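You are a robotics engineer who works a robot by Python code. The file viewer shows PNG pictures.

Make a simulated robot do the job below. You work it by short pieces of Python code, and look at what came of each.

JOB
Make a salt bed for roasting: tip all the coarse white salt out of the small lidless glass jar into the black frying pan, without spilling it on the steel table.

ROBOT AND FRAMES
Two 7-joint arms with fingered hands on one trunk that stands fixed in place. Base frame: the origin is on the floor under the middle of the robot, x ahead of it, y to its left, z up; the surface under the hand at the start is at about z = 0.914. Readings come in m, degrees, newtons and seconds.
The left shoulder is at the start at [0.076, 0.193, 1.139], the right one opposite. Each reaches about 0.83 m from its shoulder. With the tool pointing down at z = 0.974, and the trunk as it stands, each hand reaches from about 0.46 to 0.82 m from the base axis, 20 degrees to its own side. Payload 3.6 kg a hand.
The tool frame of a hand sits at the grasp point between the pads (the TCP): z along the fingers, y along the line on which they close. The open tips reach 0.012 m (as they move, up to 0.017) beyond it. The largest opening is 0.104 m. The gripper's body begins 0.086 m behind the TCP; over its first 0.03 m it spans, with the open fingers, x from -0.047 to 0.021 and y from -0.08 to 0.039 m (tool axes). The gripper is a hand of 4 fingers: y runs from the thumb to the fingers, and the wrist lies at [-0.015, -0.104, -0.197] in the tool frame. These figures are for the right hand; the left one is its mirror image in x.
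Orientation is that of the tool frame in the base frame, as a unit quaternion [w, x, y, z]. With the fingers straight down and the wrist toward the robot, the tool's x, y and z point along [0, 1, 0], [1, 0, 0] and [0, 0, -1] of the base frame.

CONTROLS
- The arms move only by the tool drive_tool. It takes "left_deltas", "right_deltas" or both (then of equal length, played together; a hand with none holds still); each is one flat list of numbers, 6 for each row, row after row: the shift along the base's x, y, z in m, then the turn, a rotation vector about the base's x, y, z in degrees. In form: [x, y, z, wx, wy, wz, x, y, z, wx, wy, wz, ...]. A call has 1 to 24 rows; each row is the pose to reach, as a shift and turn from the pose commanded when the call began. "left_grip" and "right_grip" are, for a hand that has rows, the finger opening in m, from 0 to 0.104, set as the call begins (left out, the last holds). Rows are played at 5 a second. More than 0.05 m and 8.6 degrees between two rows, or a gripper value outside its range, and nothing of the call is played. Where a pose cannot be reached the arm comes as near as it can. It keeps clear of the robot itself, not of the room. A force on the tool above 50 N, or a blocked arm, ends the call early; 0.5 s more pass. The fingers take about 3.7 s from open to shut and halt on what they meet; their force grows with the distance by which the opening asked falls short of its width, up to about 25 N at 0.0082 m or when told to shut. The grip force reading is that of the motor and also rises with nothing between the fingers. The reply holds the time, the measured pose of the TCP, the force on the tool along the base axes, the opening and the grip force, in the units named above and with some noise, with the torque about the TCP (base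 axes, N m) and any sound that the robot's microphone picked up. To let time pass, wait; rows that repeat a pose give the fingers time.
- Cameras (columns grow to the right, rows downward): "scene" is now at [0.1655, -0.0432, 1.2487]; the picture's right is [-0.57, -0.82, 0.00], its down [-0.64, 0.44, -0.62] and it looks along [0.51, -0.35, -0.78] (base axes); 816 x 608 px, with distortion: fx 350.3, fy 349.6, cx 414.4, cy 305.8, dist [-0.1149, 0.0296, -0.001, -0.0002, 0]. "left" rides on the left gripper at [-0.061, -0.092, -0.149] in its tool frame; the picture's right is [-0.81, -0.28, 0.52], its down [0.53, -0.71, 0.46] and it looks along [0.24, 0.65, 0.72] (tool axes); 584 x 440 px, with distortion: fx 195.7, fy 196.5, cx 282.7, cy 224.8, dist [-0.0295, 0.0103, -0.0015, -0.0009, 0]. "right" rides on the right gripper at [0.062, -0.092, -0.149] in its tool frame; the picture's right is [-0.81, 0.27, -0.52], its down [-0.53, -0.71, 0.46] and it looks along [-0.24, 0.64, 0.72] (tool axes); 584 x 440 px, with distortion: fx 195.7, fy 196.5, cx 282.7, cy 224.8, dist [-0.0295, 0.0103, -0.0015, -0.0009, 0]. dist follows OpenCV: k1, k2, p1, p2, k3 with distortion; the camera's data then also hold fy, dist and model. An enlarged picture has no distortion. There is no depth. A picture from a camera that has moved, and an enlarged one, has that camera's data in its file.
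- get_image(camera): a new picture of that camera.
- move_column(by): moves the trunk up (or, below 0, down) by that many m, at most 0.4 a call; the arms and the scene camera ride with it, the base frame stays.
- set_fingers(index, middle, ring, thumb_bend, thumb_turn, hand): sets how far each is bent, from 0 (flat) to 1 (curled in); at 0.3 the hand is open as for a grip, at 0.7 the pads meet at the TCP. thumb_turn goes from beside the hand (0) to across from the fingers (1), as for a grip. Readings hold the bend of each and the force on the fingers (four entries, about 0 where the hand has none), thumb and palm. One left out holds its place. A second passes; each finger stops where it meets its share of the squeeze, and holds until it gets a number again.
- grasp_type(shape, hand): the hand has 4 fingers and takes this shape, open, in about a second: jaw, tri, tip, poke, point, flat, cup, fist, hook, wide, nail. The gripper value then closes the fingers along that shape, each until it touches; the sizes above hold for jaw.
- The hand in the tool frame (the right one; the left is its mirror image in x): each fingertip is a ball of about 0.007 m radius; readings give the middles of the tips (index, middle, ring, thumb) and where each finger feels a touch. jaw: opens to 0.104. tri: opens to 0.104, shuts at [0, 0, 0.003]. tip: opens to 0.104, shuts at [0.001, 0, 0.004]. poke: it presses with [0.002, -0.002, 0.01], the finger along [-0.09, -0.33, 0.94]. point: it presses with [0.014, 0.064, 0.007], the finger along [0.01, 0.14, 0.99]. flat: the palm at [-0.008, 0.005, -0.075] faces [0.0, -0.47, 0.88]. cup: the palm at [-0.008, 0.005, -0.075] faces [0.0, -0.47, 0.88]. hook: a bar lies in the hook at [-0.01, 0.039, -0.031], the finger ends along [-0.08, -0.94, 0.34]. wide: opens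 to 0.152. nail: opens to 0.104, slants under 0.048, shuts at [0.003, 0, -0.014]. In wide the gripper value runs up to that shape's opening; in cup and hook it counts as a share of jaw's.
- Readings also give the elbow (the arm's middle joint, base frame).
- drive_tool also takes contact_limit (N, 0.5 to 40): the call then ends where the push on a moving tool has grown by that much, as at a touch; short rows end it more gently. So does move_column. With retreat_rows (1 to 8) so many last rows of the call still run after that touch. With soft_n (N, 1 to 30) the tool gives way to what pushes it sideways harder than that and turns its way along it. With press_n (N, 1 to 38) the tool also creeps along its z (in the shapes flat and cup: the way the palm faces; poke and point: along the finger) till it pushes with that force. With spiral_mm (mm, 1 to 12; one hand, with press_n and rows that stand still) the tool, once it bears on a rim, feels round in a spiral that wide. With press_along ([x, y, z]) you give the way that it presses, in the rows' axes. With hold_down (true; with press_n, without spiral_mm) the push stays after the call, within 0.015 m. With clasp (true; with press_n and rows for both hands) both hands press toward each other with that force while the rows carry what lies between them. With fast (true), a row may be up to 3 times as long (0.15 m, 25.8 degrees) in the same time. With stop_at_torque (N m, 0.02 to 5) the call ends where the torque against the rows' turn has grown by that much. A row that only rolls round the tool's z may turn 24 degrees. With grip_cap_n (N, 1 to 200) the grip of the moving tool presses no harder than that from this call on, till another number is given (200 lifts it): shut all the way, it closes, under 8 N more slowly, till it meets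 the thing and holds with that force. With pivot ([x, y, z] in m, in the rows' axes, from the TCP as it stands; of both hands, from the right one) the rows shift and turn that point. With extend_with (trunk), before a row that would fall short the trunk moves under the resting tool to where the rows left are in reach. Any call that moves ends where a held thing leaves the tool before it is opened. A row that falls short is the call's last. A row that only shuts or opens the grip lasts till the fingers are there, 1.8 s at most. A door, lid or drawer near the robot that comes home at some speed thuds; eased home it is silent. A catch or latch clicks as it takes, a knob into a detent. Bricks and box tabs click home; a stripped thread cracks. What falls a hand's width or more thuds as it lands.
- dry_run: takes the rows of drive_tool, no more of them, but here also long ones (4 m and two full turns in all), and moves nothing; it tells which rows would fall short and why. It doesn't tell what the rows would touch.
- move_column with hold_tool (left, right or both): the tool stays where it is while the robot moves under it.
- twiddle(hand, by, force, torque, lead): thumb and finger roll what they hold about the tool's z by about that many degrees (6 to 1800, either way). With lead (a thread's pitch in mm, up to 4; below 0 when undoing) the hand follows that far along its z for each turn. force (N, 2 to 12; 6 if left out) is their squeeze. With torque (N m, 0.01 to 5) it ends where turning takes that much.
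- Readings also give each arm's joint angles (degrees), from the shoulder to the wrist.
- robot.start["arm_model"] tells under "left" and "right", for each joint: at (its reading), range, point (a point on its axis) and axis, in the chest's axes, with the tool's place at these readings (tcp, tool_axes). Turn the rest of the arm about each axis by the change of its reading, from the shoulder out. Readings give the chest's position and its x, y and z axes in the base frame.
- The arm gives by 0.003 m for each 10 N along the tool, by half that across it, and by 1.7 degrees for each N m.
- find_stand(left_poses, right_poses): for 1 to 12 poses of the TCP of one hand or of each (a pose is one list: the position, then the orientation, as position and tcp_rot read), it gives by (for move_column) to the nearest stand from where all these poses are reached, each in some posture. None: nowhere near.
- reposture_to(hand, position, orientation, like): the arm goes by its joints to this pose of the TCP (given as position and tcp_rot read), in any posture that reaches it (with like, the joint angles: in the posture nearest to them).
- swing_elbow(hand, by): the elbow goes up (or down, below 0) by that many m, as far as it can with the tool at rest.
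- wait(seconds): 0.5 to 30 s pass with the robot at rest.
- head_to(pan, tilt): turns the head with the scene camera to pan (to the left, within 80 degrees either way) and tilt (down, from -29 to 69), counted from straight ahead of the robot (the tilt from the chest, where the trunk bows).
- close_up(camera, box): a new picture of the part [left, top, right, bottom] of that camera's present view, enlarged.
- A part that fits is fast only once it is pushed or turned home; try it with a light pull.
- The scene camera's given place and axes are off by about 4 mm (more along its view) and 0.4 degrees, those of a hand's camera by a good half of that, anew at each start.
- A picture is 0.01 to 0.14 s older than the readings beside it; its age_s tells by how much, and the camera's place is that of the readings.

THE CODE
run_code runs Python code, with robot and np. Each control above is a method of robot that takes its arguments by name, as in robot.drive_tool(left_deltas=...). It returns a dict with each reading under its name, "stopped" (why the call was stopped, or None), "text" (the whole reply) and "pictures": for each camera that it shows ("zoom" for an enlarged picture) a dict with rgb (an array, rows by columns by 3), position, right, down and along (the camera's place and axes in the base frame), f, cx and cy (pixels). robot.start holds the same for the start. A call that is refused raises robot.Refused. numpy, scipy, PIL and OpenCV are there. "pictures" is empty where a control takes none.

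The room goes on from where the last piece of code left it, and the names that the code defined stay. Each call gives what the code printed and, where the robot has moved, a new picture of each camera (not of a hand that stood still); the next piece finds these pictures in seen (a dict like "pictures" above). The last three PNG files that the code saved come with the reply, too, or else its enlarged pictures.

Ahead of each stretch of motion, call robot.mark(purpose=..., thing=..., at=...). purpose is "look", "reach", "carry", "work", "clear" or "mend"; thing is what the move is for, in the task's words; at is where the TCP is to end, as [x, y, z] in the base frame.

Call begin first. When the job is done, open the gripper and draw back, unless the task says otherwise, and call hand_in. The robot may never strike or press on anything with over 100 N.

Request:
begin()

```text
The code runs in /workdir/runs/start0.
time: 0.0
left_position: [0.4472, -0.0181, 1.3069]
left_tcp_rot: [-0.001, 0.707, 0.707, -0.001]
left_contact_force: [0.3, -0.8, 0.3]
left_moment: [0.02, -0.02, -0.02]
left_finger_gap: 0.1035
left_finger_force: 0.0
left_shape: jaw
left_bend: [0.3, 0.3, 0.3, 0.3, 0.97]
left_finger forces: [0.0, 0.0, 0.0, 0.0, 0.0, 0.1]
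left_fingertips: [[-0.006, 0.058, 0.0034], [0.0108, 0.0587, 0.004], [0.0283, 0.0602, -0.0005], [-0.0003, -0.0588, 0.0022]]
left_joint angles: [157.1, 11.6, -64.5, 81.2, -94.3, 115.1, -111.4]
left_elbow: [0.3155, 0.2275, 1.3336]
right_position: [0.3319, -0.4206, 1.3138]
right_tcp_rot: [0.0, 0.707, 0.707, 0.0]
right_contact_force: [0.0, 0.1, 0.7]
right_moment: [0.01, -0.02, -0.03]
right_finger_gap: 0.1038
right_finger_force: 0.0
right_shape: jaw
right_bend: [0.3, 0.3, 0.3, 0.3, 0.97]
right_finger forces: [0.0, 0.1, 0.1, 0.0, 0.1, 0.0]
right_fingertips: [[0.006, 0.058, 0.0034], [-0.0111, 0.0591, 0.0043], [-0.0283, 0.0595, -0.0001], [-0.0006, -0.0595, 0.0023]]
right_joint angles: [53.4, 118.0, 25.4, 88.8, 117.3, -99.2, 10.7]
right_elbow: [0.0387, -0.4631, 1.2937]
trunk travel left (down, up): [-0.372, 0.164]
chest position: [0.0577, 0.0005, 1.1491]
chest axes: [[0.8636, -0.0002, -0.5042], [0.0002, 1.0, 0.0], [0.5042, -0.0001, 0.8636]]
head pan, tilt: [-34.4, 51.4]
at 0 s; pictures: scene, right, left
```

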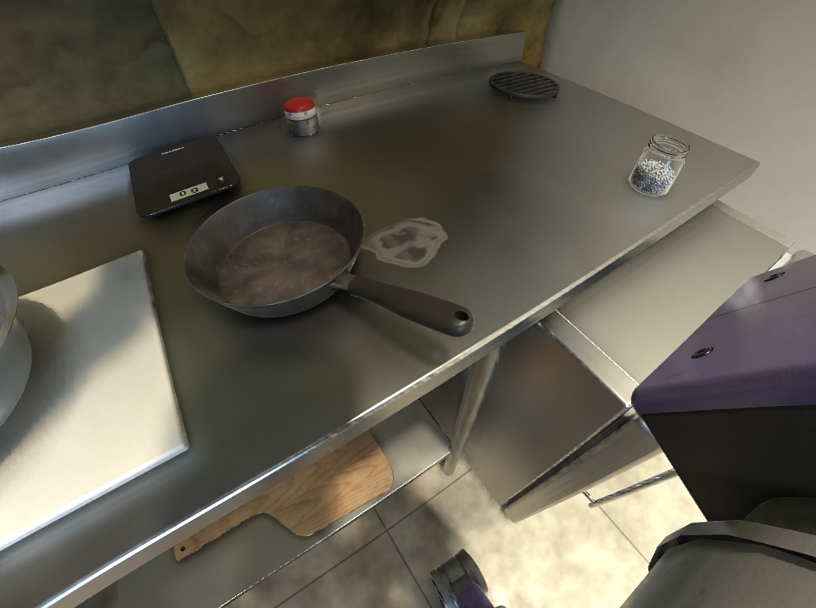

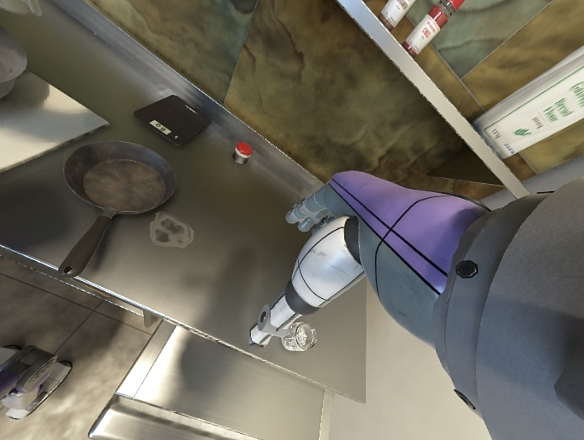

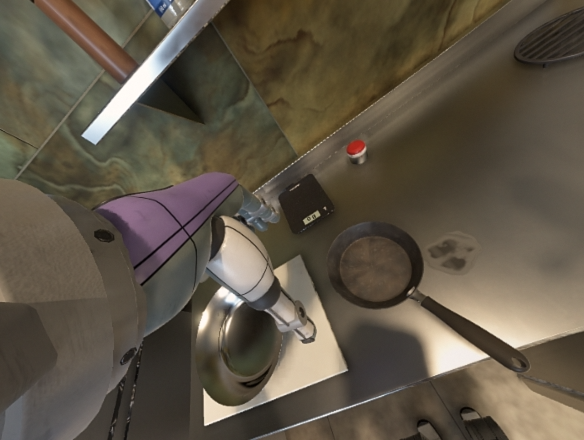

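```python
import json
s=robot.start
print(s.keys())
for k,v in s['pictures'].items():
    print(k,{a:(b if a!='rgb' else b.shape) for a,b in v.items()})
print(s['arm_model'])
z1=robot.close_up(camera='scene',box=[610,115,710,210])
print(z1['text'])
from PIL import Image
Image.fromarray(z1['pictures']['zoom']['rgb']).save('z1.png')
z2=robot.close_up(camera='scene',box=[170,160,490,360])
Image.fromarray(z2['pictures']['zoom']['rgb']).save('z2.png')
z3=robot.close_up(camera='right',box=[260,300,340,370])
Image.fromarray(z3['pictures']['zoom']['rgb']).save('z3.png')
for z in (z1,z2,z3):
    print({a:(b if a!='rgb' else b.shape) for a,b in z['pictures']['zoom'].items()})
```

```text
dict_keys(['stopped', 'text', 'time', 'left_position', 'left_tcp_rot', 'left_contact_force', 'left_moment', 'left_finger_gap', 'left_finger_force', 'left_shape', 'left_bend', 'left_finger forces', 'left_fingertips', 'left_joint angles', 'left_elbow', 'right_position', 'right_tcp_rot', 'right_contact_force', 'right_moment', 'right_finger_gap', 'right_finger_force', 'right_shape', 'right_bend', 'right_finger forces', 'right_fingertips', 'right_joint angles', 'right_elbow', 'trunk travel left (down, up)', 'chest position', 'chest axes', 'head pan, tilt', 'pictures', 'arm_model'])
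scene {'position': array([ 0.1655, -0.0432,  1.2487]), 'right': array([-0.5655, -0.8248,  0.    ]), 'down': array([-0.6449,  0.4422, -0.6234]), 'along': array([ 0.5141, -0.3525, -0.7819]), 'f': 350.3, 'cx': 414.4, 'cy': 305.8, 'fy': 349.6, 'dist': array([-0.1149,  0.0296, -0.001 , -0.0002,  0.    ]), 'model': 'radial', 'age_s': 0.047, 'rgb': (608, 816, 3)}
right {'position': array([ 0.2395, -0.3586,  1.4629]), 'right': array([ 0.2753, -0.8109,  0.5163]), 'down': array([-0.7137, -0.5323, -0.4553]), 'along': array([ 0.644 , -0.2432, -0.7253]), 'f': 195.7, 'cx': 282.7, 'cy': 224.8, 'fy': 196.5, 'dist': array([-0.0295,  0.0103, -0.0015, -0.0009,  0.    ]), 'model': 'radial', 'age_s': 0.047, 'rgb': (440, 584, 3)}
left {'position': array([ 0.3546, -0.0808,  1.4566]), 'right': array([-0.2769, -0.8098, -0.5171]), 'down': array([-0.7138,  0.5337, -0.4535]), 'along': array([ 0.6432,  0.2436, -0.7259]), 'f': 195.7, 'cx': 282.7, 'cy': 224.8, 'fy': 196.5, 'dist': array([-0.0295,  0.0103, -0.0015, -0.0009,  0.    ]), 'model': 'radial', 'age_s': 0.031, 'rgb': (440, 584, 3)}
{'left': {'at': [157.08, 11.64, -64.51, 81.2, -94.28, 115.08, -111.43], 'range': [[-66.0, 170.0], [-23.0, 147.0], [-147.0, 147.0], [2.0, 144.0], [-164.0, 164.0], [-115.0, 115.0], [-172.0, 172.0]], 'point': [[0.02, 0.1246, 0.0], [0.02, 0.1926, 0.0], [0.0557, 0.2115, 0.0844], [0.1295, 0.2298, 0.2912], [0.1177, 0.1618, 0.359], [0.0662, -0.0032, 0.4509], [0.1169, -0.0033, 0.4296]], 'axis': [[0.0, -1.0, 0.0], [-0.921, 0.0, 0.3895], [-0.3814, -0.2017, -0.9021], [0.8652, -0.4215, -0.2716], [0.2632, 0.8428, -0.4694], [0.361, 0.3652, 0.8581], [-0.9219, 0.0007, 0.3875]], 'slides': [False, False, False, False, False, False, False], 'tcp': [0.2556, -0.0184, 0.333], 'tool_axes': [[0.0007, 1.0, -0.0002], [0.8643, -0.0005, 0.503],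 [0.503, -0.0005, -0.8643]]}, 'right': {'at': [53.4, 118.02, 25.41, 88.77, 117.28, -99.23, 10.68], 'range': [[-66.0, 170.0], [-23.0, 147.0], [-147.0, 147.0], [2.0, 144.0], [-164.0, 164.0], [-115.0, 115.0], [-172.0, 172.0]], 'point': [[0.02, -0.1246, 0.0], [0.02, -0.1926, 0.0], [-0.0153, -0.2752, 0.0262], [-0.0908, -0.4622, 0.1151], [-0.0811, -0.4712, 0.2109], [-0.0368, -0.4354, 0.3982], [0.014, -0.4355, 0.377]], 'axis': [[0.0, -1.0, 0.0], [-0.5963, 0.0, -0.8028], [-0.3771, -0.8828, 0.2801], [-0.896, 0.4243, 0.131], [0.2263, 0.1826, 0.9568], [0.071, -0.9827, 0.1708], [0.9226, -0.0004, -0.3859]], 'slides': [False, False, False, False, False, False, False], 'tcp': [0.1529, -0.4205, 0.2806], 'tool_axes': [[0.0005, 1.0, 0.0003], [0.8634, -0.0006, 0.5046], [0.5046, 0.0, -0.8634]]}}
5.46 times; it has an f, cx and cy of its own
{'position': array([ 0.1655, -0.0432,  1.2487]), 'right': array([-0.5655, -0.8248,  0.    ]), 'down': array([-0.6449,  0.4422, -0.6234]), 'along': array([ 0.5141, -0.3525, -0.7819]), 'f': 1912.3, 'cx': -1043.1, 'cy': 1152.0, 'age_s': 0.047, 'rgb': (606, 816, 3)}
{'position': array([ 0.1655, -0.0432,  1.2487]), 'right': array([-0.5655, -0.8248,  0.    ]), 'down': array([-0.6449,  0.4422, -0.6234]), 'along': array([ 0.5141, -0.3525, -0.7819]), 'f': 840.5, 'cx': 629.8, 'cy': 421.4, 'age_s': 0.047, 'rgb': (606, 816, 3)}
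{'position': array([ 0.2395, -0.3586,  1.4629]), 'right': array([ 0.2753, -0.8109,  0.5163]), 'down': array([-0.7137, -0.5323, -0.4553]), 'along': array([ 0.644 , -0.2432, -0.7253]), 'f': 1203.3, 'cx': 182.9, 'cy': -463.7, 'age_s': 0.047, 'rgb': (443, 584, 3)}
at 0 s; pictures: z1.png, z2.png, z3.png
```

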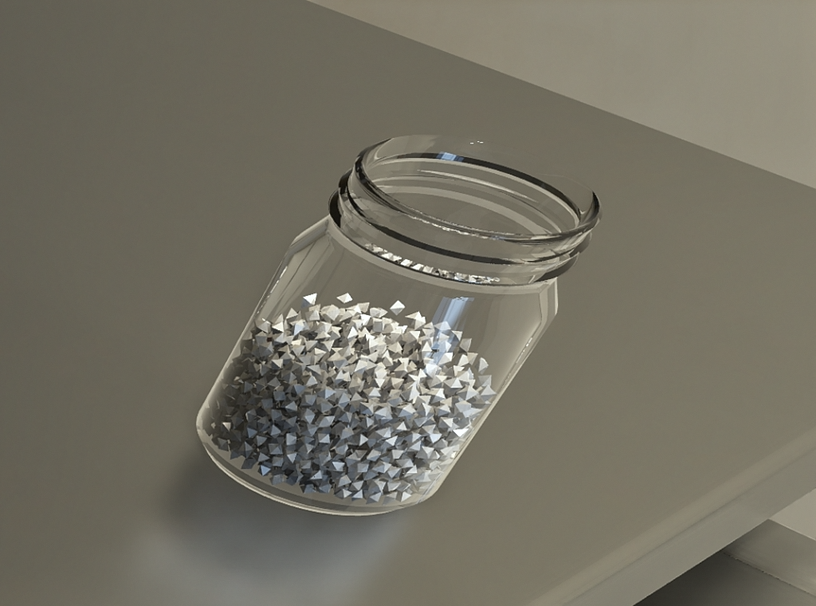

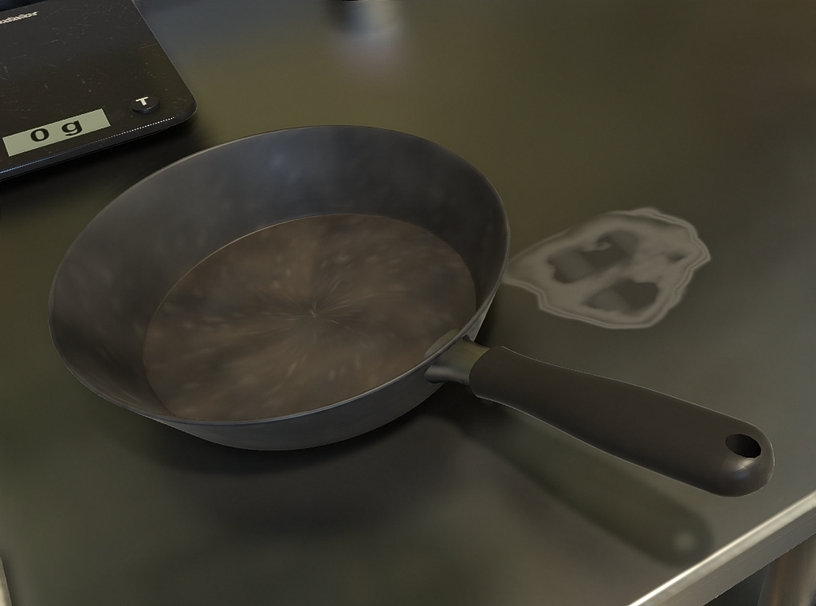

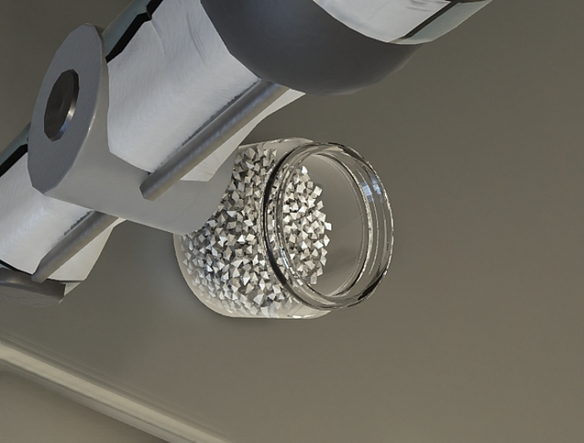

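```python
import cv2
from scipy.optimize import least_squares
from scipy.spatial.transform import Rotation as Rot
def ray(c,u,v):
    if 'dist' in c:
        K=np.array([[c['f'],0,c['cx']],[0,c.get('fy',c['f']),c['cy']],[0,0,1]])
        x,y=cv2.undistortPointsIter(np.array([[[u,v]]],float),K,np.array(c['dist']),None,None,(3,100,1e-9))[0,0]
    else:
        x,y=(u-c['cx'])/c['f'],(v-c['cy'])/c.get('fy',c['f'])
    d=np.array(c['along'])+x*np.array(c['right'])+y*np.array(c['down'])
    return np.array(c['position']),d/np.linalg.norm(d)
def onz(c,u,v,z):
    o,d=ray(c,u,v); return o+d*(z-o[2])/d[2]
def proj(c,P):
    P=np.atleast_2d(P)-c['position']
    q=np.stack([P@c['right'],P@c['down'],P@c['along']],1)
    x,y=q[:,0]/q[:,2],q[:,1]/q[:,2]
    if 'dist' in c:
        k1,k2,p1,p2,k3=c['dist'];r2=x*x+y*y;s=1+k1*r2+k2*r2**2+k3*r2**3
        x,y=x*s+2*p1*x*y+p2*(r2+2*x*x),y*s+p1*(r2+2*y*y)+2*p2*x*y
    return np.stack([c['f']*x+c['cx'],c.get('fy',c['f'])*y+c['cy']],1)
def tri(rs):
    A=np.zeros((3,3));b=np.zeros(3)
    for o,d in rs:
        M=np.eye(3)-np.outer(d,d);A+=M;b+=M@o
    p=np.linalg.solve(A,b)
    return p,[np.linalg.norm(np.cross(p-o,d)) for o,d in rs]
c1,c2,c3=[z['pictures']['zoom'] for z in (z1,z2,z3)]
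print('mouth centre',tri([ray(c1,478,187),ray(c3,337,225)]))
def fitc(c,pts,z):
    P=np.array([onz(c,u,v,z) for u,v in pts])
    r=least_squares(lambda p:np.hypot(P[:,0]-p[0],P[:,1]-p[1])-p[2],[P[:,0].mean(),P[:,1].mean(),.03])
    return r.x.round(4),np.abs(r.fun).max().round(4)
rim1=[(356,165),(365,147),(390,137),(430,134),(480,140),(540,159),(585,185),(600,208),(590,230),(555,238),(500,233),(440,221),(390,200),(365,182)]
rim3=[(325,144),(355,152),(380,180),(394,230),(385,275),(362,303),(335,309),(305,290),(283,250),(277,210),(285,170),(303,150)]
for z in (.98,.99,1.0,1.01,1.02): print(z,fitc(c1,rim1,z),fitc(c3,rim3,z))
bot1=[(197,430),(207,455),(240,482),(290,505),(340,516),(390,513),(425,500)]
print('bot',fitc(c1,bot1,.918))
panrim=[(49,315),(62,265),(110,205),(180,160),(260,132),(330,125),(400,135),(460,160),(500,205),(510,245),(497,295),(455,342),(380,388),(300,413),(215,423),(140,412),(80,380),(57,350)]
z4=robot.close_up(camera='right',box=[45,125,215,285]);c4=z4['pictures']['zoom']
z5=robot.close_up(camera='left',box=[310,205,450,325]);c5=z5['pictures']['zoom']
Image.fromarray(c4['rgb']).save('z4.png');Image.fromarray(c5['rgb']).save('z5.png')
for z in (.95,.96,.97,.98): print(z,fitc(c2,panrim,z))
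sc=s['pictures']['scene']
for n,(u,v) in dict(corner=(759,162),edge1=(500,333),edge2=(50,598),farcorner=(524,62),shaker=(303,133),scale1=(241,183),scale2=(138,216),trivet=(524,90),board1=(142,251),board2=(188,447)).items(): print(n,onz(sc,u,v,.914).round(3))
```

```text
mouth centre (array([ 0.37106871, -0.68299804,  1.00593042]), [np.float64(0.0030029710157988007), np.float64(0.0030029710157988138)])
0.98 (array([ 0.3909, -0.753 ,  0.033 ]), np.float64(0.0015)) (array([ 0.3824, -0.7002,  0.0316]), np.float64(0.0011))
0.99 (array([ 0.3825, -0.7266,  0.0318]), np.float64(0.0014)) (array([ 0.3794, -0.6932,  0.0309]), np.float64(0.0011))
1.0 (array([ 0.3741, -0.7002,  0.0305]), np.float64(0.0013)) (array([ 0.3765, -0.6861,  0.0302]), np.float64(0.0011))
1.01 (array([ 0.3657, -0.6738,  0.0293]), np.float64(0.0013)) (array([ 0.3735, -0.679 ,  0.0296]), np.float64(0.0011))
1.02 (array([ 0.3574, -0.6474,  0.0281]), np.float64(0.0012)) (array([ 0.3706, -0.6719,  0.0289]), np.float64(0.001))
bot (array([ 0.3731, -0.6988,  0.0336]), np.float64(0.0006))
0.95 (array([ 0.5645, -0.0921,  0.1196]), np.float64(0.0028))
0.96 (array([ 0.5511, -0.0905,  0.1156]), np.float64(0.0027))
0.97 (array([ 0.5378, -0.0888,  0.1116]), np.float64(0.0026))
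0.98 (array([ 0.5244, -0.0872,  0.1076]), np.float64(0.0025))
corner [ 0.292 -1.026  0.914]
edge1 [ 0.296 -0.253  0.914]
edge2 [0.304 0.208 0.914]
farcorner [ 1.01  -1.046  0.914]
shaker [ 0.913 -0.266  0.914]
scale1 [ 0.795 -0.097  0.914]
scale2 [0.809 0.081 0.914]
trivet [ 0.829 -0.854  0.914]
board1 [0.705 0.086 0.914]
board2 [0.365 0.087 0.914]
at 0 s; pictures: z4.png, z5.png
```

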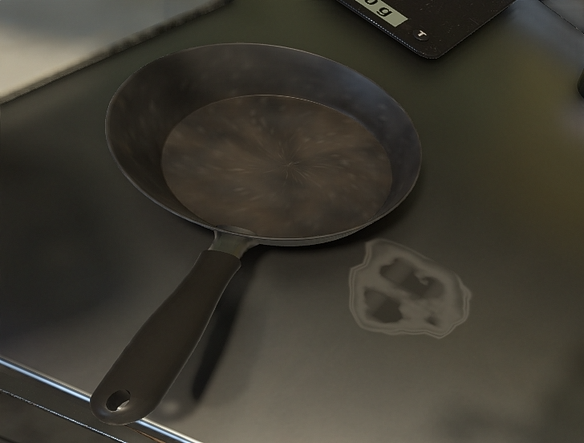

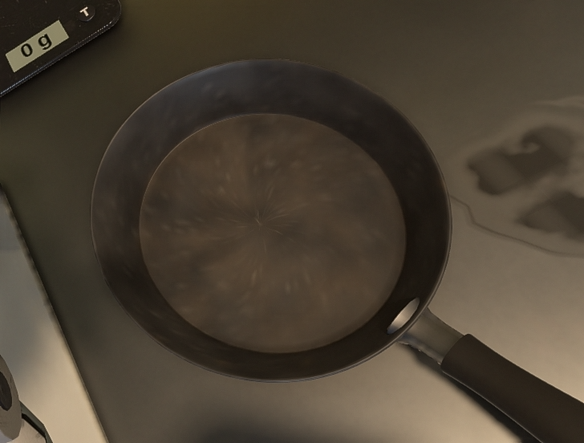

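```python
rim4=[(105,125),(120,88),(165,58),(240,43),(310,54),(370,80),(410,118),(422,155),(408,195),(370,224),(310,238),(255,238),(190,219),(140,188),(113,155)]
rim5=[(91,215),(105,150),(150,95),(205,67),(260,59),(330,71),(390,106),(435,160),(452,230),(438,290),(400,339),(345,370),(275,382),(200,367),(140,327),(103,272)]
for z in (.95,.96,.965,.97): print(z,fitc(c2,panrim,z),fitc(c4,rim4,z),fitc(c5,rim5,z))
print('floor centre',tri([ray(c2,314,314),ray(c4,288,166),ray(c5,259,222)]))
fl5=[(140,225),(160,165),(205,125),(260,113),(330,130),(385,180),(406,245),(385,305),(335,343),(275,353),(205,332),(158,285)]
print(fitc(c5,fl5,.918))
print('handle hole',tri([ray(c2,743,446),ray(c4,118,400)]))
print('handle root',tri([ray(c2,487,358),ray(c4,222,253),ray(c5,455,348)]))
print('stain',tri([ray(c2,710,261),ray(c4,440,338)]))
# jar body width from silhouettes
for cam,pts in ((c1,[(240,340),(283,255),(205,410),(480,428),(530,348),(445,485)]),(c3,[(250,319),(300,319),(260,142)])):
    for u,v in pts:
        o,d=ray(cam,u,v)
        for cen in ([.3735,-.697] if cam is c1 else [.376,-.686],):
            dd=d[:2]/np.linalg.norm(d[:2]);w=np.array(cen)-o[:2]
            t=w@dd/np.linalg.norm(d[:2])
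            print((u,v),'r',round(dd[0]*w[1]-dd[1]*w[0],4),'z',round(o[2]+t*d[2],4))
R_=s['pictures']['right'];L_=s['pictures']['left']
```

```text
0.95 (array([ 0.5645, -0.0921,  0.1196]), np.float64(0.0028)) (array([ 0.5443, -0.0841,  0.1127]), np.float64(0.0014)) (array([ 0.5427, -0.0893,  0.1127]), np.float64(0.0016))
0.96 (array([ 0.5511, -0.0905,  0.1156]), np.float64(0.0027)) (array([ 0.5383, -0.0894,  0.1105]), np.float64(0.0014)) (array([ 0.539 , -0.0892,  0.1104]), np.float64(0.0015))
0.965 (array([ 0.5444, -0.0897,  0.1136]), np.float64(0.0027)) (array([ 0.5354, -0.0921,  0.1094]), np.float64(0.0014)) (array([ 0.5372, -0.0891,  0.1093]), np.float64(0.0015))
0.97 (array([ 0.5378, -0.0888,  0.1116]), np.float64(0.0026)) (array([ 0.5324, -0.0948,  0.1083]), np.float64(0.0013)) (array([ 0.5353, -0.089 ,  0.1082]), np.float64(0.0015))
floor centre (array([ 0.53761847, -0.09008496,  0.92190506]), [np.float64(0.0030432457205056495), np.float64(0.0038501100421770075), np.float64(0.000981737045151248)])
(array([ 0.5379, -0.0892,  0.0864]), np.float64(0.0019))
handle hole (array([ 0.29478645, -0.18240698,  1.00158527]), [np.float64(0.00013268214439536262), np.float64(0.00013268214439533492)])
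handle root (array([ 0.41583613, -0.13705465,  0.96766507]), [np.float64(0.001211076424929962), np.float64(0.0014256040461857562), np.float64(0.0006961963140433258)])
stain (array([ 0.45713528, -0.30079565,  0.9174531 ]), [np.float64(0.00019376578463233029), np.float64(0.00019376578463238206)])
(240, 340) r -0.0339 z 0.9451
(283, 255) r -0.0348 z 0.9713
(205, 410) r -0.033 z 0.9222
(480, 428) r 0.0358 z 0.9412
(530, 348) r 0.0349 z 0.9656
(445, 485) r 0.0366 z 0.9229
(250, 319) r 0.0343 z 0.9351
(300, 319) r 0.0337 z 0.9727
(260, 142) r -0.0346 z 0.954
at 0 s; pictures: none, as the robot has not moved
```

```python
am=s['arm_model']['right']
def fk(q,st=s):
    C=np.array(st['chest axes']).T; cp=np.array(st['chest position'])
    R=np.eye(3);t=np.zeros(3);pts=[];axs=[]
    for i in range(7):
        p=np.array(am['point'][i]);a=np.array(am['axis'][i]);a=a/np.linalg.norm(a)
        pts.append(C@(R@p+t)+cp);axs.append(C@R@a)
        Ri=Rot.from_rotvec(a*np.radians(q[i]-am['at'][i])).as_matrix()
        t=t+R@(p-Ri@p);R=R@Ri
    return C@(R@np.array(am['tcp'])+t)+cp, C@R@np.array(am['tool_axes']).T,np.array(pts),np.array(axs)
q0=np.array(s['right_joint angles'])
print(fk(q0)[0],fk(q0)[2].round(3))
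rng_=np.array(am['range'])
def ik(q,P,R,st=s,n=30):
    q=q.copy()
    for _ in range(n):
        p,Rc,pts,axs=fk(q,st)
        e=np.r_[P-p,0.3*Rot.from_matrix(R@Rc.T).as_rotvec()]
        J=np.array([np.r_[np.cross(axs[i],p-pts[i]),0.3*axs[i]] for i in range(7)]).T
        Ji=J.T@np.linalg.inv(J@J.T+1e-5*np.eye(6))
        g=-(q-rng_.mean(1))/(rng_[:,1]-rng_[:,0])*0.05
        q=np.clip(q+np.degrees(Ji@e+(np.eye(7)-Ji@J)@g),rng_[:,0],rng_[:,1])
    return q,np.linalg.norm(e)
def Q2R(q): return Rot.from_quat([q[1],q[2],q[3],q[0]]).as_matrix()
def R2Q(R): q=Rot.from_matrix(R).as_quat(); return [q[3],q[0],q[1],q[2]]
rx=lambda a:Rot.from_euler('x',a,degrees=True).as_matrix()
ry=lambda a:Rot.from_euler('y',a,degrees=True).as_matrix()
rz=lambda a:Rot.from_euler('z',a,degrees=True).as_matrix()
Rside=np.array([[0,0,1],[0,-1,0],[1,0,0]],float).T
def Rg(psi,p): return rz(psi)@ry(p)@Rside
def slerp(Ra,Rb,t): return Rot.from_rotvec(t*Rot.from_matrix(Rb@Ra.T).as_rotvec()).as_matrix()@Ra
def rows(path,P0,R0):
    out=[]
    for P,R in path: out+=list(P-P0)+list(np.degrees(Rot.from_matrix(R@R0.T).as_rotvec()))
    return [float(x) for x in out]
P0=np.array(s['right_position']);R0=Q2R(s['right_tcp_rot'])
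jar=np.array([.375,-.687,.960]);pan=np.array([.538,-.090,.918])
def Rp(h,beta,phi,p=12): return rz(h)@ry(beta)@rx(-phi)@Rg(37,p)
def sim(keys,q=q0,st=s):
    Pp,Rr=fk(q,st)[:2]
    for P,R in keys:
        for t in np.linspace(0,1,9)[1:]:
            q,e=ik(q,Pp+(P-Pp)*t,slerp(Rr,R,t),st,n=8)
        Pp,Rr=P,R
        pts=fk(q,st)[2]
        print(P.round(3),q.round(0),round(e,4),'elb',pts[3].round(2),'wr',pts[5].round(3),'cam',(P+R@[.062,-.092,-.149]).round(3))
for psi,h in ((-15,60),(-15,75)):
    G=Rg(psi,12)
    keys=[(jar-G[:,2]*.09+[0,0,.02],G),(jar,G),(jar+[0,0,.08],G),(np.array([.58,-.13,1.04]),Rp(h,0,0))]
    for phi,b,d,z in((45,5,.07,1.02),(90,10,.06,1.0),(130,15,.03,1.01),(175,15,0,1.02)):
        keys.append((np.r_[pan[:2],z]+rz(h)@[0,-d,0],Rp(h,b,phi)))
    print(psi,h);sim(keys)
    print(robot.dry_run(right_deltas=rows(keys,P0,R0))['text'])
print('bin',tri([ray(sc,720,203),ray(R_,333,392)]),tri([ray(sc,637,400),ray(R_,117,394)]))
```

```text
[ 0.3312605  -0.41990404  1.31418824] [[ 0.075 -0.124  1.139]
 [ 0.075 -0.192  1.139]
 [ 0.058 -0.275  1.179]
 [ 0.037 -0.462  1.294]
 [ 0.094 -0.471  1.372]
 [ 0.227 -0.435  1.511]
 [ 0.26  -0.435  1.467]]
-15 60
[ 0.29  -0.664  0.999] [ 52.  11.  88. 122.  31. -71.  41.] 0.0 elb [ 0.18 -0.28  0.86] wr [ 0.128 -0.513  1.025] cam [ 0.185 -0.541  1.09 ]
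[ 0.375 -0.687  0.96 ] [ 48.  11.  74. 108.  23. -51.  49.] 0.0 elb [ 0.17 -0.28  0.85] wr [ 0.213 -0.535  0.986] cam [ 0.27  -0.564  1.052]
[ 0.375 -0.687  1.04 ] [ 48.  20.  69. 114.  17. -63.  61.] 0.0 elb [ 0.17 -0.32  0.87] wr [ 0.213 -0.535  1.066] cam [ 0.27  -0.564  1.132]
[ 0.58 -0.13  1.04] [ 63.  28.  -1.  93.  91. -69.  36.] 0.0 elb [ 0.25 -0.34  0.92] wr [ 0.5   -0.337  1.066] cam [ 0.505 -0.273  1.132]
[ 0.599 -0.125  1.02 ] [ 66.  35. -12.  97.  88. -56.  -0.] 0.0 elb [ 0.25 -0.37  0.94] wr [ 0.496 -0.314  1.082] cam [ 0.469 -0.229  1.103]
[ 0.59 -0.12  1.  ] [ 61.  42. -18. 107.  85. -44. -37.] 0.0 elb [ 0.22 -0.39  0.95] wr [ 0.462 -0.289  1.072] cam [ 0.432 -0.211  1.034]
[ 0.564 -0.105  1.01 ] [ 60.  49. -24. 118.  83. -36. -68.] 0.0 elb [ 0.2  -0.42  0.96] wr [ 0.422 -0.265  1.076] cam [ 0.415 -0.215  1.   ]
[ 0.538 -0.09   1.02 ] [  53.   50.  -22.  123.   93.  -33. -123.] 0.0 elb [ 0.18 -0.42  0.95] wr [ 0.397 -0.26   1.054] cam [ 0.436 -0.238  0.974]
every row is in reach
right fingertips at the last pose, as now bent (base frame): [[0.518, -0.036, 1.009], [0.519, -0.033, 1.026], [0.515, -0.033, 1.043], [0.563, -0.143, 1.025]]
-15 75
[ 0.29  -0.664  0.999] [ 52.  11.  88. 122.  31. -71.  41.] 0.0 elb [ 0.18 -0.28  0.86] wr [ 0.128 -0.513  1.025] cam [ 0.185 -0.541  1.09 ]
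[ 0.375 -0.687  0.96 ] [ 48.  11.  74. 108.  23. -51.  49.] 0.0 elb [ 0.17 -0.28  0.85] wr [ 0.213 -0.535  0.986] cam [ 0.27  -0.564  1.052]
[ 0.375 -0.687  1.04 ] [ 48.  20.  69. 114.  17. -63.  61.] 0.0 elb [ 0.17 -0.32  0.87] wr [ 0.213 -0.535  1.066] cam [ 0.27  -0.564  1.132]
[ 0.58 -0.13  1.04] [ 74.  27.  -6.  75. 101. -82.  22.] 0.0 elb [ 0.29 -0.33  0.96] wr [ 0.557 -0.351  1.066] cam [ 0.544 -0.288  1.132]
[ 0.606 -0.108  1.02 ] [ 75.  27. -11.  79.  97. -72. -17.] 0.0 elb [ 0.29 -0.33  0.96] wr [ 0.556 -0.317  1.082] cam [ 0.507 -0.242  1.103]
[ 0.596 -0.106  1.   ] [ 68.  30. -12.  92.  97. -64. -57.] 0.0 elb [ 0.26 -0.34  0.94] wr [ 0.516 -0.302  1.072] cam [ 0.467 -0.234  1.034]
[ 0.567 -0.098  1.01 ] [ 61.  35. -12. 105. 100. -61. -91.] 0.0 elb [ 0.23 -0.36  0.93] wr [ 0.472 -0.289  1.076] cam [ 0.451 -0.243  1.   ]
[ 0.538 -0.09   1.02 ] [  54.   34.   -8.  110.  106.  -64. -140.] 0.0 elb [ 0.21 -0.36  0.91] wr [ 0.446 -0.291  1.054] cam [ 0.478 -0.26   0.974]
every row is in reach
right fingertips at the last pose, as now bent (base frame): [[0.505, -0.043, 1.009], [0.505, -0.04, 1.026], [0.501, -0.041, 1.043], [0.576, -0.135, 1.025]]
bin (array([ 0.29606493, -0.93987753,  0.84090042]), [np.float64(0.003855357134007701), np.float64(0.0038553571340076156)]) (array([ 0.14884529, -0.36374553,  0.85335777]), [np.float64(0.0038321126916898533), np.float64(0.003832112691689899)])
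at 0 s; pictures: scene
```

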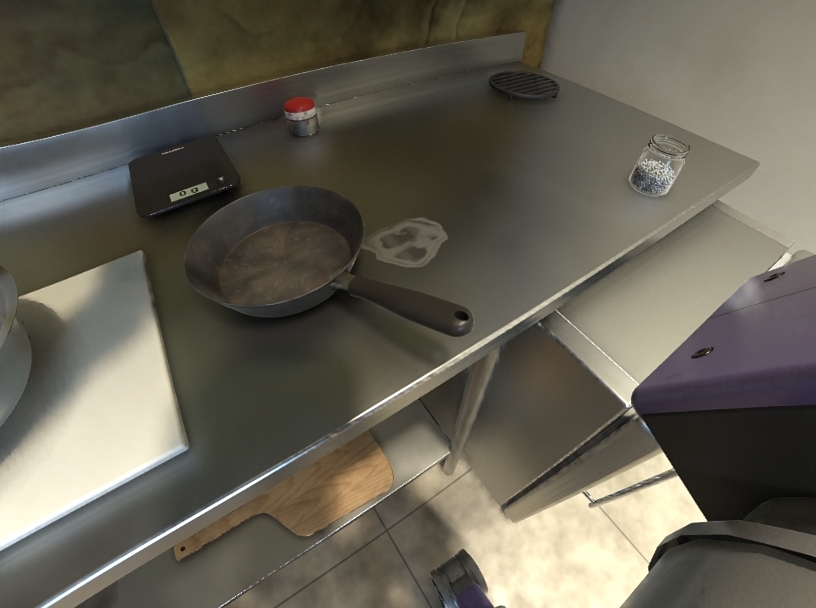

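```python
r=robot.dry_run(right_deltas=rows(keys[:2],P0,R0));print({k:v for k,v in r.items() if k!='pictures'})
za=robot.close_up(camera='scene',box=[440,170,816,540])['pictures']['zoom'];Image.fromarray(za['rgb']).save('za.png')
zb=robot.close_up(camera='right',box=[0,240,380,440])['pictures']['zoom'];Image.fromarray(zb['rgb']).save('zb.png')
def ik2(q,P,R,st=s,n=30,g=None):
    q=q.copy()
    for _ in range(n):
        p,Rc,pts,axs=fk(q,st)
        e=np.r_[P-p,0.3*Rot.from_matrix(R@Rc.T).as_rotvec()]
        J=np.array([np.r_[np.cross(axs[i],p-pts[i]),0.3*axs[i]] for i in range(7)]).T
        Ji=J.T@np.linalg.inv(J@J.T+1e-5*np.eye(6))
        gg=np.zeros(7) if g is None else g(q,pts,axs)
        q=np.clip(q+np.degrees(Ji@e+(np.eye(7)-Ji@J)@gg),rng_[:,0],rng_[:,1])
    return q,np.linalg.norm(e)
def sim(keys,q=q0,st=s,g=None):
    Pp,Rr=fk(q,st)[:2]
    for P,R in keys:
        for t in np.linspace(0,1,13)[1:]:
            q,e=ik2(q,Pp+(P-Pp)*t,slerp(Rr,R,t),st,n=8,g=g)
        Pp,Rr=P,R
        pts=fk(q,st)[2]
        print(P.round(3),q.round(0),round(e,4),'elb',pts[3].round(2),'wr',pts[5].round(3),'cam',(P+R@[.062,-.092,-.149]).round(3))
    return q
def gz(z):
    return lambda q,pts,axs: np.array([np.cross(axs[i],pts[3]-pts[i])[2] if i<3 else 0 for i in range(7)])*(z-pts[3][2])*5
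for psi,h in ((-15,65),(10,65),(30,65)):
    G=Rg(psi,12)
    keys=[(jar-G[:,2]*.09+[0,0,.02],G),(jar,G),(jar+[0,0,.08],G),(np.array([.58,-.13,1.04]),Rp(h,0,0))]
    for phi,b,d,z in((90,10,.06,1.0),(175,15,0,1.02)):
        keys.append((np.r_[pan[:2],z]+rz(h)@[0,-d,0],Rp(h,b,phi)))
    print(psi,h,'minnorm');sim(keys)
    print('elbow 1.08');sim(keys,g=gz(1.08))
    print(robot.dry_run(right_deltas=rows(keys,P0,R0))['text'][:200])
```

```text
{'stopped': None, 'text': 'every row is in reach\nright fingertips at the last pose, as now bent (base frame): [[0.364, -0.744, 0.965], [0.361, -0.744, 0.949], [0.354, -0.742, 0.933], [0.392, -0.63, 0.96]]', 'every row is in reach': '', 'right fingertips at the last pose, as now bent (base frame)': [[0.364, -0.744, 0.965], [0.361, -0.744, 0.949], [0.354, -0.742, 0.933], [0.392, -0.63, 0.96]]}
-15 65 minnorm
[ 0.29  -0.664  0.999] [ 56.  11.  90. 122.  30. -73.  37.] 0.0 elb [ 0.2  -0.28  0.87] wr [ 0.128 -0.513  1.025] cam [ 0.185 -0.541  1.09 ]
[ 0.375 -0.687  0.96 ] [ 61.   9.  83. 108.  24. -57.  33.] 0.0 elb [ 0.24 -0.27  0.88] wr [ 0.213 -0.535  0.986] cam [ 0.27  -0.564  1.052]
[ 0.375 -0.687  1.04 ] [ 68.  14.  78. 114.  14. -68.  39.] 0.0 elb [ 0.26 -0.3   0.91] wr [ 0.213 -0.535  1.066] cam [ 0.27  -0.564  1.132]
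[ 0.58 -0.13  1.04] [  76.   -5.   36.   87.   57. -109.   22.] 0.0 elb [ 0.32 -0.18  0.94] wr [ 0.519 -0.343  1.066] cam [ 0.518 -0.279  1.132]
[ 0.592 -0.115  1.   ] [ 65.  -2.  21. 102.  61. -92. -56.] 0.0 elb [ 0.27 -0.19  0.9 ] wr [ 0.48  -0.295  1.072] cam [ 0.443 -0.22   1.034]
[ 0.538 -0.09   1.02 ] [  50.    3.   13.  119.   77.  -88. -133.] 0.0 elb [ 0.21 -0.22  0.86] wr [ 0.412 -0.272  1.054] cam [ 0.449 -0.247  0.974]
elbow 1.08
[ 0.29  -0.664  0.999] [110.  22. 111. 122.   7. -92. -17.] 0.0 elb [ 0.35 -0.33  1.08] wr [ 0.128 -0.513  1.025] cam [ 0.185 -0.541  1.09 ]
[ 0.375 -0.687  0.96 ] [111.  16. 114. 108.  11. -74. -23.] 0.0 elb [ 0.36 -0.31  1.08] wr [ 0.213 -0.535  0.986] cam [ 0.27  -0.564  1.052]
[ 0.375 -0.687  1.04 ] [110.  13.  99. 114.   2. -75.  -7.] 0.0 elb [ 0.37 -0.29  1.08] wr [ 0.213 -0.535  1.066] cam [ 0.27  -0.564  1.132]
[ 0.58 -0.13  1.04] [ 117.  -22.   98.   88.  -17. -115.  -27.] 0.0781 elb [ 0.37 -0.1   1.12] wr [ 0.517 -0.348  1.067] cam [ 0.518 -0.279  1.132]
[ 0.592 -0.115  1.   ] [  98.  -23.   73.  105.   12. -115.  -95.] 0.1602 elb [ 0.35 -0.1   1.03] wr [ 0.443 -0.366  1.087] cam [ 0.443 -0.22   1.034]
[ 0.538 -0.09   1.02 ] [  66.  -23.   41.  119.   53. -115. -148.] 0.0611 elb [ 0.27 -0.09  0.91] wr [ 0.407 -0.292  1.061] cam [ 0.449 -0.247  0.974]
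every row is in reach
right fingertips at the last pose, as now bent (base frame): [[0.514, -0.038, 1.009], [0.514, -0.035, 1.026], [0.511, -0.035, 1.043], [0.567, -0.141, 1.025]]
10 65 minnorm
[ 0.288 -0.702  0.999] [ 50.  32.  97.  93.  51. -89.  23.] 0.0 elb [ 0.16 -0.38  0.9 ] wr [ 0.077 -0.633  1.025] cam [ 0.141 -0.635  1.09 ]
[ 0.375 -0.687  0.96 ] [ 57.  24.  88.  91.  46. -78.  20.] 0.0 elb [ 0.2  -0.35  0.89] wr [ 0.164 -0.618  0.986] cam [ 0.228 -0.619  1.052]
[ 0.375 -0.687  1.04 ] [ 60.  30.  82.  97.  41. -84.  31.] 0.0 elb [ 0.2  -0.37  0.92] wr [ 0.164 -0.618  1.066] cam [ 0.228 -0.619  1.132]
[ 0.58 -0.13  1.04] [  75.   -3.   33.   87.   60. -107.   24.] 0.0 elb [ 0.31 -0.19  0.93] wr [ 0.519 -0.343  1.066] cam [ 0.518 -0.279  1.132]
[ 0.592 -0.115  1.   ] [ 64.   0.  19. 102.  63. -90. -55.] 0.0 elb [ 0.27 -0.2   0.89] wr [ 0.48  -0.295  1.072] cam [ 0.443 -0.22   1.034]
[ 0.538 -0.09   1.02 ] [  50.    5.   12.  119.   78.  -86. -132.] 0.0 elb [ 0.21 -0.23  0.86] wr [ 0.412 -0.272  1.054] cam [ 0.449 -0.247  0.974]
elbow 1.08
[ 0.288 -0.702  0.999] [  99.   42.  109.   93.    5. -109.  -14.] 0.0 elb [ 0.27 -0.42  1.05] wr [ 0.077 -0.634  1.025] cam [ 0.141 -0.635  1.09 ]
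[ 0.375 -0.687  0.96 ] [109.  34. 115.  91.  -2. -98. -27.] 0.0 elb [ 0.31 -0.39  1.08] wr [ 0.164 -0.618  0.986] cam [ 0.228 -0.619  1.052]
[ 0.375 -0.687  1.04 ] [ 108.   31.  100.   97.    0. -101.  -11.] 0.0 elb [ 0.32 -0.38  1.08] wr [ 0.164 -0.618  1.066] cam [ 0.228 -0.619  1.132]
[ 0.58 -0.13  1.04] [ 125.  -20.  111.   87.  -31. -115.  -37.] 0.0504 elb [ 0.38 -0.11  1.16] wr [ 0.518 -0.345  1.067] cam [ 0.518 -0.279  1.132]
[ 0.592 -0.115  1.   ] [ 105.  -23.   82.  107.    3. -115. -102.] 0.1888 elb [ 0.36 -0.1   1.06] wr [ 0.431 -0.377  1.086] cam [ 0.443 -0.22   1.034]
[ 0.538 -0.09   1.02 ] [  66.  -23.   41.  119.   53. -115. -148.] 0.0611 elb [ 0.27 -0.09  0.91] wr [ 0.407 -0.292  1.061] cam [ 0.449 -0.247  0.974]
every row is in reach
right fingertips at the last pose, as now bent (base frame): [[0.514, -0.038, 1.009], [0.514, -0.035, 1.026], [0.511, -0.035, 1.043], [0.567, -0.141, 1.025]]
30 65 minnorm
[ 0.299 -0.731  0.999] [ 45.  52.  96.  55.  61. -95.   8.] 0.0 elb [ 0.11 -0.46  0.97] wr [ 0.077 -0.739  1.025] cam [ 0.138 -0.718  1.09 ]
[ 0.375 -0.687  0.96 ] [ 52.  39.  87.  68.  59. -89.  10.] 0.0 elb [ 0.16 -0.41  0.93] wr [ 0.153 -0.695  0.986] cam [ 0.214 -0.674  1.052]
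[ 0.375 -0.687  1.04 ] [ 56.  44.  82.  74.  58. -92.  21.] 0.0 elb [ 0.17 -0.43  0.95] wr [ 0.153 -0.695  1.066] cam [ 0.214 -0.674  1.132]
[ 0.58 -0.13  1.04] [  73.   -1.   29.   87.   63. -104.   25.] 0.0 elb [ 0.31 -0.2   0.93] wr [ 0.519 -0.343  1.066] cam [ 0.518 -0.279  1.132]
[ 0.592 -0.115  1.   ] [ 63.   3.  16. 102.  65. -87. -53.] 0.0 elb [ 0.27 -0.21  0.89] wr [ 0.48  -0.295  1.072] cam [ 0.443 -0.22   1.034]
[ 0.538 -0.09   1.02 ] [  49.    8.   10.  119.   79.  -83. -132.] 0.0 elb [ 0.2  -0.24  0.86] wr [ 0.412 -0.272  1.054] cam [ 0.449 -0.247  0.974]
elbow 1.08
[ 0.299 -0.731  0.999] [  67.   55.  105.   55.   33. -105.   -2.] 0.0 elb [ 0.16 -0.46  1.01] wr [ 0.077 -0.739  1.025] cam [ 0.138 -0.718  1.09 ]
[ 0.375 -0.687  0.96 ] [ 105.   47.  116.   68.  -11. -106.  -29.] 0.0 elb [ 0.26 -0.44  1.08] wr [ 0.153 -0.695  0.986] cam [ 0.214 -0.674  1.052]
[ 0.375 -0.687  1.04 ] [ 107.   44.  100.   74.   -2. -111.  -14.] 0.0 elb [ 0.27 -0.43  1.09] wr [ 0.153 -0.695  1.066] cam [ 0.214 -0.674  1.132]
[ 0.58 -0.13  1.04] [ 127.  -20.  113.   87.  -34. -115.  -38.] 0.044 elb [ 0.38 -0.11  1.16] wr [ 0.518 -0.345  1.067] cam [ 0.518 -0.279  1.132]
[ 0.592 -0.115  1.   ] [ 105.  -23.   83.  107.    2. -115. -103.] 0.1901 elb [ 0.36 -0.1   1.07] wr [ 0.431 -0.378  1.085] cam [ 0.443 -0.22   1.034]
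[ 0.538 -0.09   1.02 ] [  66.  -23.   41.  119.   53. -115. -148.] 0.0611 elb [ 0.27 -0.09  0.91] wr [ 0.407 -0.292  1.061] cam [ 0.449 -0.247  0.974]
every row is in reach
right fingertips at the last pose, as now bent (base frame): [[0.514, -0.038, 1.009], [0.514, -0.035, 1.026], [0.511, -0.035, 1.043], [0.567, -0.141, 1.025]]
at 0 s; pictures: scene, za.png, zb.png
```

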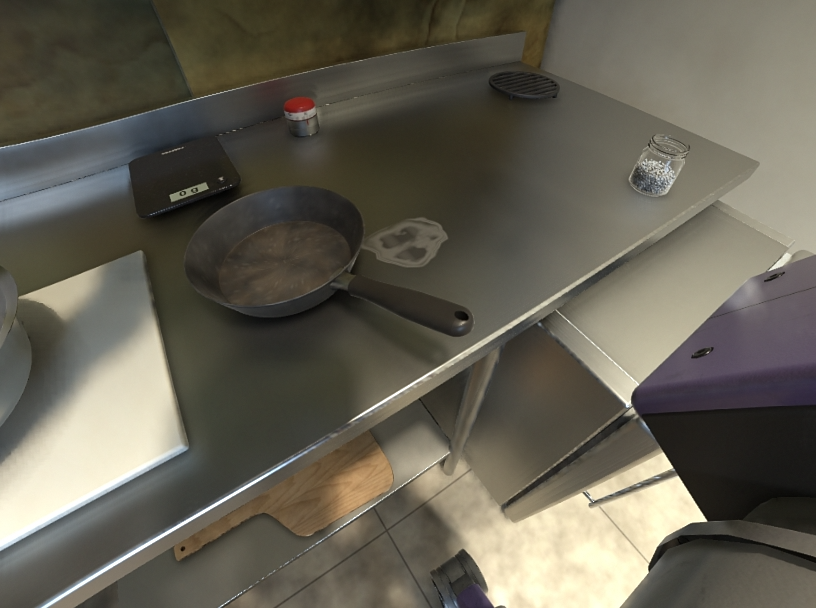

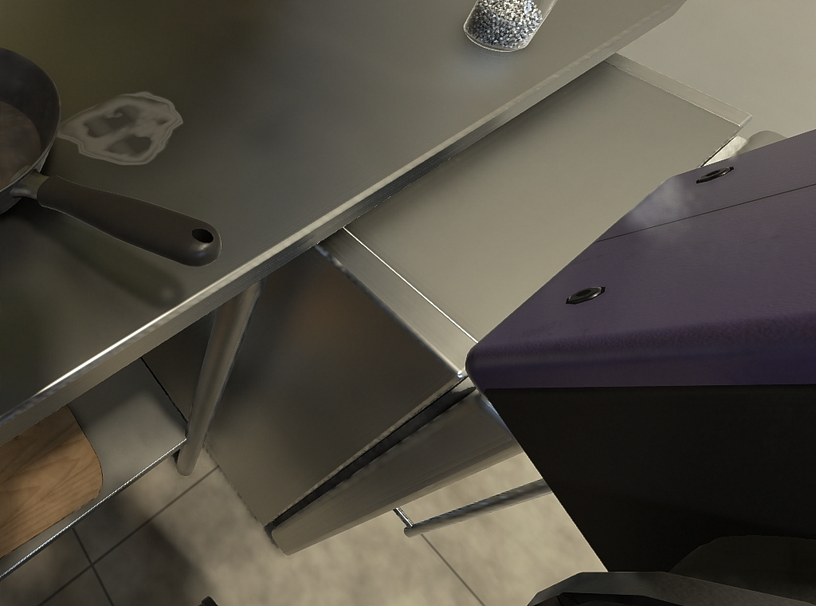

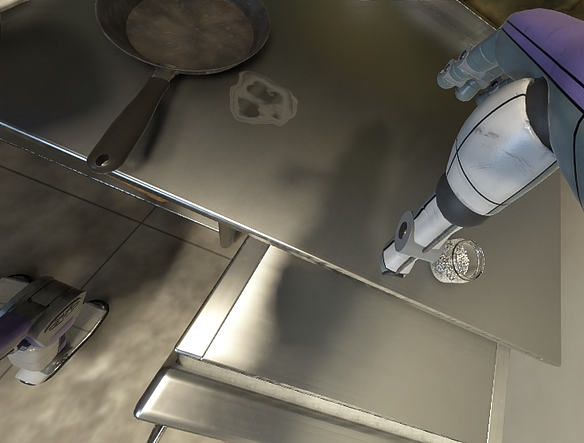

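```python
for name,st in (('same bow',{'chest axes':s['chest axes'],'chest position':[.0577,0,1.149+.15]}),('upright',{'chest axes':np.eye(3),'chest position':[-.03,0,1.149+.15]})):
  for psi,h in ((-10,50),(-10,65)):
    G=Rg(psi,12)
    keys=[(P0,R0),(jar-G[:,2]*.09+[0,0,.02],G),(jar,G),(jar+[0,0,.08],G),(np.array([.57,-.2,1.04]),Rp(h-10,0,0))]
    for phi,b,d,z in((45,5,.07,1.02),(90,10,.06,1.0),(175,15,0,1.02)):
        keys.append((np.r_[pan[:2],z]+rz(h)@[0,-d,0],Rp(h,b,phi)))
    print(name,psi,h);sim(keys,st=st)
# shelf edge
for u,v in ((90,140),(150,75),(212,2)):
    o,d=ray(L_,u,v);print('L',o,d.round(3),[(o+d*(x-o[0])/d[0]).round(2) for x in (.7,.8)])
for u,v in ((350,3),(440,100),(522,192)):
    o,d=ray(R_,u,v);print('R',o,d.round(3),[(o+d*(x-o[0])/d[0]).round(2) for x in (.7,.8)])
```

```text
same bow -10 50
[ 0.332 -0.421  1.314] [  51.   78.   42.  117.   91. -115.   22.] 0.0203 elb [ 0.11 -0.5   1.25] wr [ 0.227 -0.436  1.511] cam [ 0.24  -0.359  1.463]
[ 0.288 -0.672  0.999] [ 51.   6. 100.  99.  51. -61.  10.] 0.0 elb [ 0.18 -0.25  1.  ] wr [ 0.113 -0.535  1.025] cam [ 0.173 -0.558  1.09 ]
[ 0.375 -0.687  0.96 ] [ 57.   8.  95.  84.  50. -48.   0.] 0.0 elb [ 0.21 -0.26  1.02] wr [ 0.2   -0.55   0.986] cam [ 0.26  -0.573  1.052]
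[ 0.375 -0.687  1.04 ] [ 62.   8.  92.  98.  37. -57.  14.] 0.0 elb [ 0.24 -0.27  1.03] wr [ 0.2   -0.55   1.066] cam [ 0.26  -0.573  1.132]
[ 0.57 -0.2   1.04] [ 61. -14.  54.  95.  48. -96.   3.] 0.0 elb [ 0.25 -0.14  1.03] wr [ 0.424 -0.368  1.066] cam [ 0.45  -0.309  1.132]
[ 0.592 -0.135  1.02 ] [ 57. -15.  39.  95.  48. -87. -36.] 0.0 elb [ 0.23 -0.13  1.03] wr [ 0.458 -0.303  1.082] cam [ 0.446 -0.215  1.103]
[ 0.584 -0.129  1.   ] [ 47. -15.  29. 102.  54. -78. -77.] 0.0 elb [ 0.19 -0.13  1.  ] wr [ 0.429 -0.273  1.072] cam [ 0.412 -0.191  1.034]
[ 0.538 -0.09   1.02 ] [  30.   -7.   13.  113.   68.  -70. -158.] 0.0 elb [ 0.1  -0.16  0.98] wr [ 0.37  -0.233  1.054] cam [ 0.412 -0.218  0.974]
same bow -10 65
[ 0.332 -0.421  1.314] [  51.   78.   42.  117.   91. -115.   22.] 0.0203 elb [ 0.11 -0.5   1.25] wr [ 0.227 -0.436  1.511] cam [ 0.24  -0.359  1.463]
[ 0.288 -0.672  0.999] [ 51.   6. 100.  99.  51. -61.  10.] 0.0 elb [ 0.18 -0.25  1.  ] wr [ 0.113 -0.535  1.025] cam [ 0.173 -0.558  1.09 ]
[ 0.375 -0.687  0.96 ] [ 57.   8.  95.  84.  50. -48.   0.] 0.0 elb [ 0.21 -0.26  1.02] wr [ 0.2   -0.55   0.986] cam [ 0.26  -0.573  1.052]
[ 0.375 -0.687  1.04 ] [ 62.   8.  92.  98.  37. -57.  14.] 0.0 elb [ 0.24 -0.27  1.03] wr [ 0.2   -0.55   1.066] cam [ 0.26  -0.573  1.132]
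[ 0.57 -0.2   1.04] [  65.   -3.   49.   79.   54. -103.    1.] 0.0 elb [ 0.27 -0.2   1.04] wr [ 0.472 -0.4    1.066] cam [ 0.483 -0.336  1.132]
[ 0.601 -0.12   1.02 ] [ 64.  -7.  35.  78.  55. -93. -41.] 0.0 elb [ 0.27 -0.17  1.04] wr [ 0.516 -0.317  1.082] cam [ 0.481 -0.234  1.103]
[ 0.592 -0.115  1.   ] [ 55.  -8.  29.  89.  61. -88. -82.] 0.0 elb [ 0.23 -0.16  1.02] wr [ 0.48  -0.295  1.072] cam [ 0.443 -0.22   1.034]
[ 0.538 -0.09   1.02 ] [  39.   -5.   19.  103.   75.  -88. -162.] 0.0 elb [ 0.15 -0.17  0.98] wr [ 0.412 -0.272  1.054] cam [ 0.449 -0.247  0.974]
upright -10 50
[ 0.332 -0.421  1.314] [  53.   74.    1.  108.   80. -111.   18.] 0.0 elb [ 0.08 -0.49  1.27] wr [ 0.227 -0.436  1.511] cam [ 0.24  -0.359  1.463]
[ 0.288 -0.672  0.999] [ 20.   5.  86.  93.  47. -45.  15.] 0.0 elb [ 0.1  -0.25  1.01] wr [ 0.113 -0.535  1.025] cam [ 0.173 -0.558  1.09 ]
[ 0.375 -0.687  0.96 ] [ 26.  10.  80.  72.  53. -30.   3.] 0.0 elb [ 0.13 -0.27  1.03] wr [ 0.2   -0.55   0.986] cam [ 0.26  -0.573  1.052]
[ 0.375 -0.687  1.04 ] [ 33.   8.  81.  87.  33. -42.  18.] 0.0 elb [ 0.16 -0.26  1.05] wr [ 0.2   -0.55   1.066] cam [ 0.26  -0.573  1.132]
[ 0.57 -0.2   1.04] [ 37.  -4.  44.  71.  52. -81.   1.] 0.0 elb [ 0.19 -0.19  1.06] wr [ 0.424 -0.368  1.066] cam [ 0.45  -0.309  1.132]
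[ 0.592 -0.135  1.02 ] [ 37.  -5.  32.  69.  53. -73. -40.] 0.0 elb [ 0.2  -0.18  1.06] wr [ 0.458 -0.303  1.082] cam [ 0.446 -0.215  1.103]
[ 0.584 -0.129  1.   ] [ 28.  -6.  23.  79.  58. -66. -80.] 0.0 elb [ 0.16 -0.17  1.04] wr [ 0.429 -0.273  1.072] cam [ 0.412 -0.191  1.034]
[ 0.538 -0.09   1.02 ] [  13.   -1.    9.   94.   71.  -62. -161.] 0.0 elb [ 0.09 -0.19  1.  ] wr [ 0.37  -0.233  1.054] cam [ 0.412 -0.218  0.974]
upright -10 65
[ 0.332 -0.421  1.314] [  53.   74.    1.  108.   80. -111.   18.] 0.0 elb [ 0.08 -0.49  1.27] wr [ 0.227 -0.436  1.511] cam [ 0.24  -0.359  1.463]
[ 0.288 -0.672  0.999] [ 20.   5.  86.  93.  47. -45.  15.] 0.0 elb [ 0.1  -0.25  1.01] wr [ 0.113 -0.535  1.025] cam [ 0.173 -0.558  1.09 ]
[ 0.375 -0.687  0.96 ] [ 26.  10.  80.  72.  53. -30.   3.] 0.0 elb [ 0.13 -0.27  1.03] wr [ 0.2   -0.55   0.986] cam [ 0.26  -0.573  1.052]
[ 0.375 -0.687  1.04 ] [ 33.   8.  81.  87.  33. -42.  18.] 0.0 elb [ 0.16 -0.26  1.05] wr [ 0.2   -0.55   1.066] cam [ 0.26  -0.573  1.132]
[ 0.57 -0.2   1.04] [ 46.   7.  40.  47.  58. -87.  -9.] 0.0 elb [ 0.23 -0.25  1.1 ] wr [ 0.472 -0.4    1.066] cam [ 0.483 -0.336  1.132]
[ 0.601 -0.12   1.02 ] [ 50.   3.  30.  41.  58. -79. -53.] 0.0 elb [ 0.25 -0.22  1.12] wr [ 0.516 -0.317  1.082] cam [ 0.481 -0.234  1.103]
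[ 0.592 -0.115  1.   ] [ 39.  -2.  26.  60.  62. -78. -91.] 0.0 elb [ 0.21 -0.2   1.07] wr [ 0.48  -0.295  1.072] cam [ 0.443 -0.22   1.034]
[ 0.538 -0.09   1.02 ] [  23.   -2.   17.   81.   75.  -83. -169.] 0.0 elb [ 0.14 -0.19  1.02] wr [ 0.412 -0.272  1.054] cam [ 0.449 -0.247  0.974]
L [ 0.3546 -0.0808  1.4566] [ 0.832  0.554 -0.007] [array([0.7 , 0.15, 1.45]), array([0.8 , 0.22, 1.45])]
L [ 0.3546 -0.0808  1.4566] [ 0.963  0.27  -0.013] [array([0.7 , 0.02, 1.45]), array([0.8 , 0.04, 1.45])]
L [ 0.3546 -0.0808  1.4566] [ 0.999 -0.047 -0.009] [array([ 0.7 , -0.1 ,  1.45]), array([ 0.8 , -0.1 ,  1.45])]
R [ 0.2395 -0.3586  1.4629] [ 0.999  0.053 -0.014] [array([ 0.7 , -0.33,  1.46]), array([ 0.8 , -0.33,  1.46])]
R [ 0.2395 -0.3586  1.4629] [ 0.921 -0.391 -0.005] [array([ 0.7 , -0.55,  1.46]), array([ 0.8 , -0.6 ,  1.46])]
R [ 0.2395 -0.3586  1.4629] [ 0.688 -0.726 -0.001] [array([ 0.7 , -0.84,  1.46]), array([ 0.8 , -0.95,  1.46])]
at 0 s; pictures: none, as the robot has not moved
```

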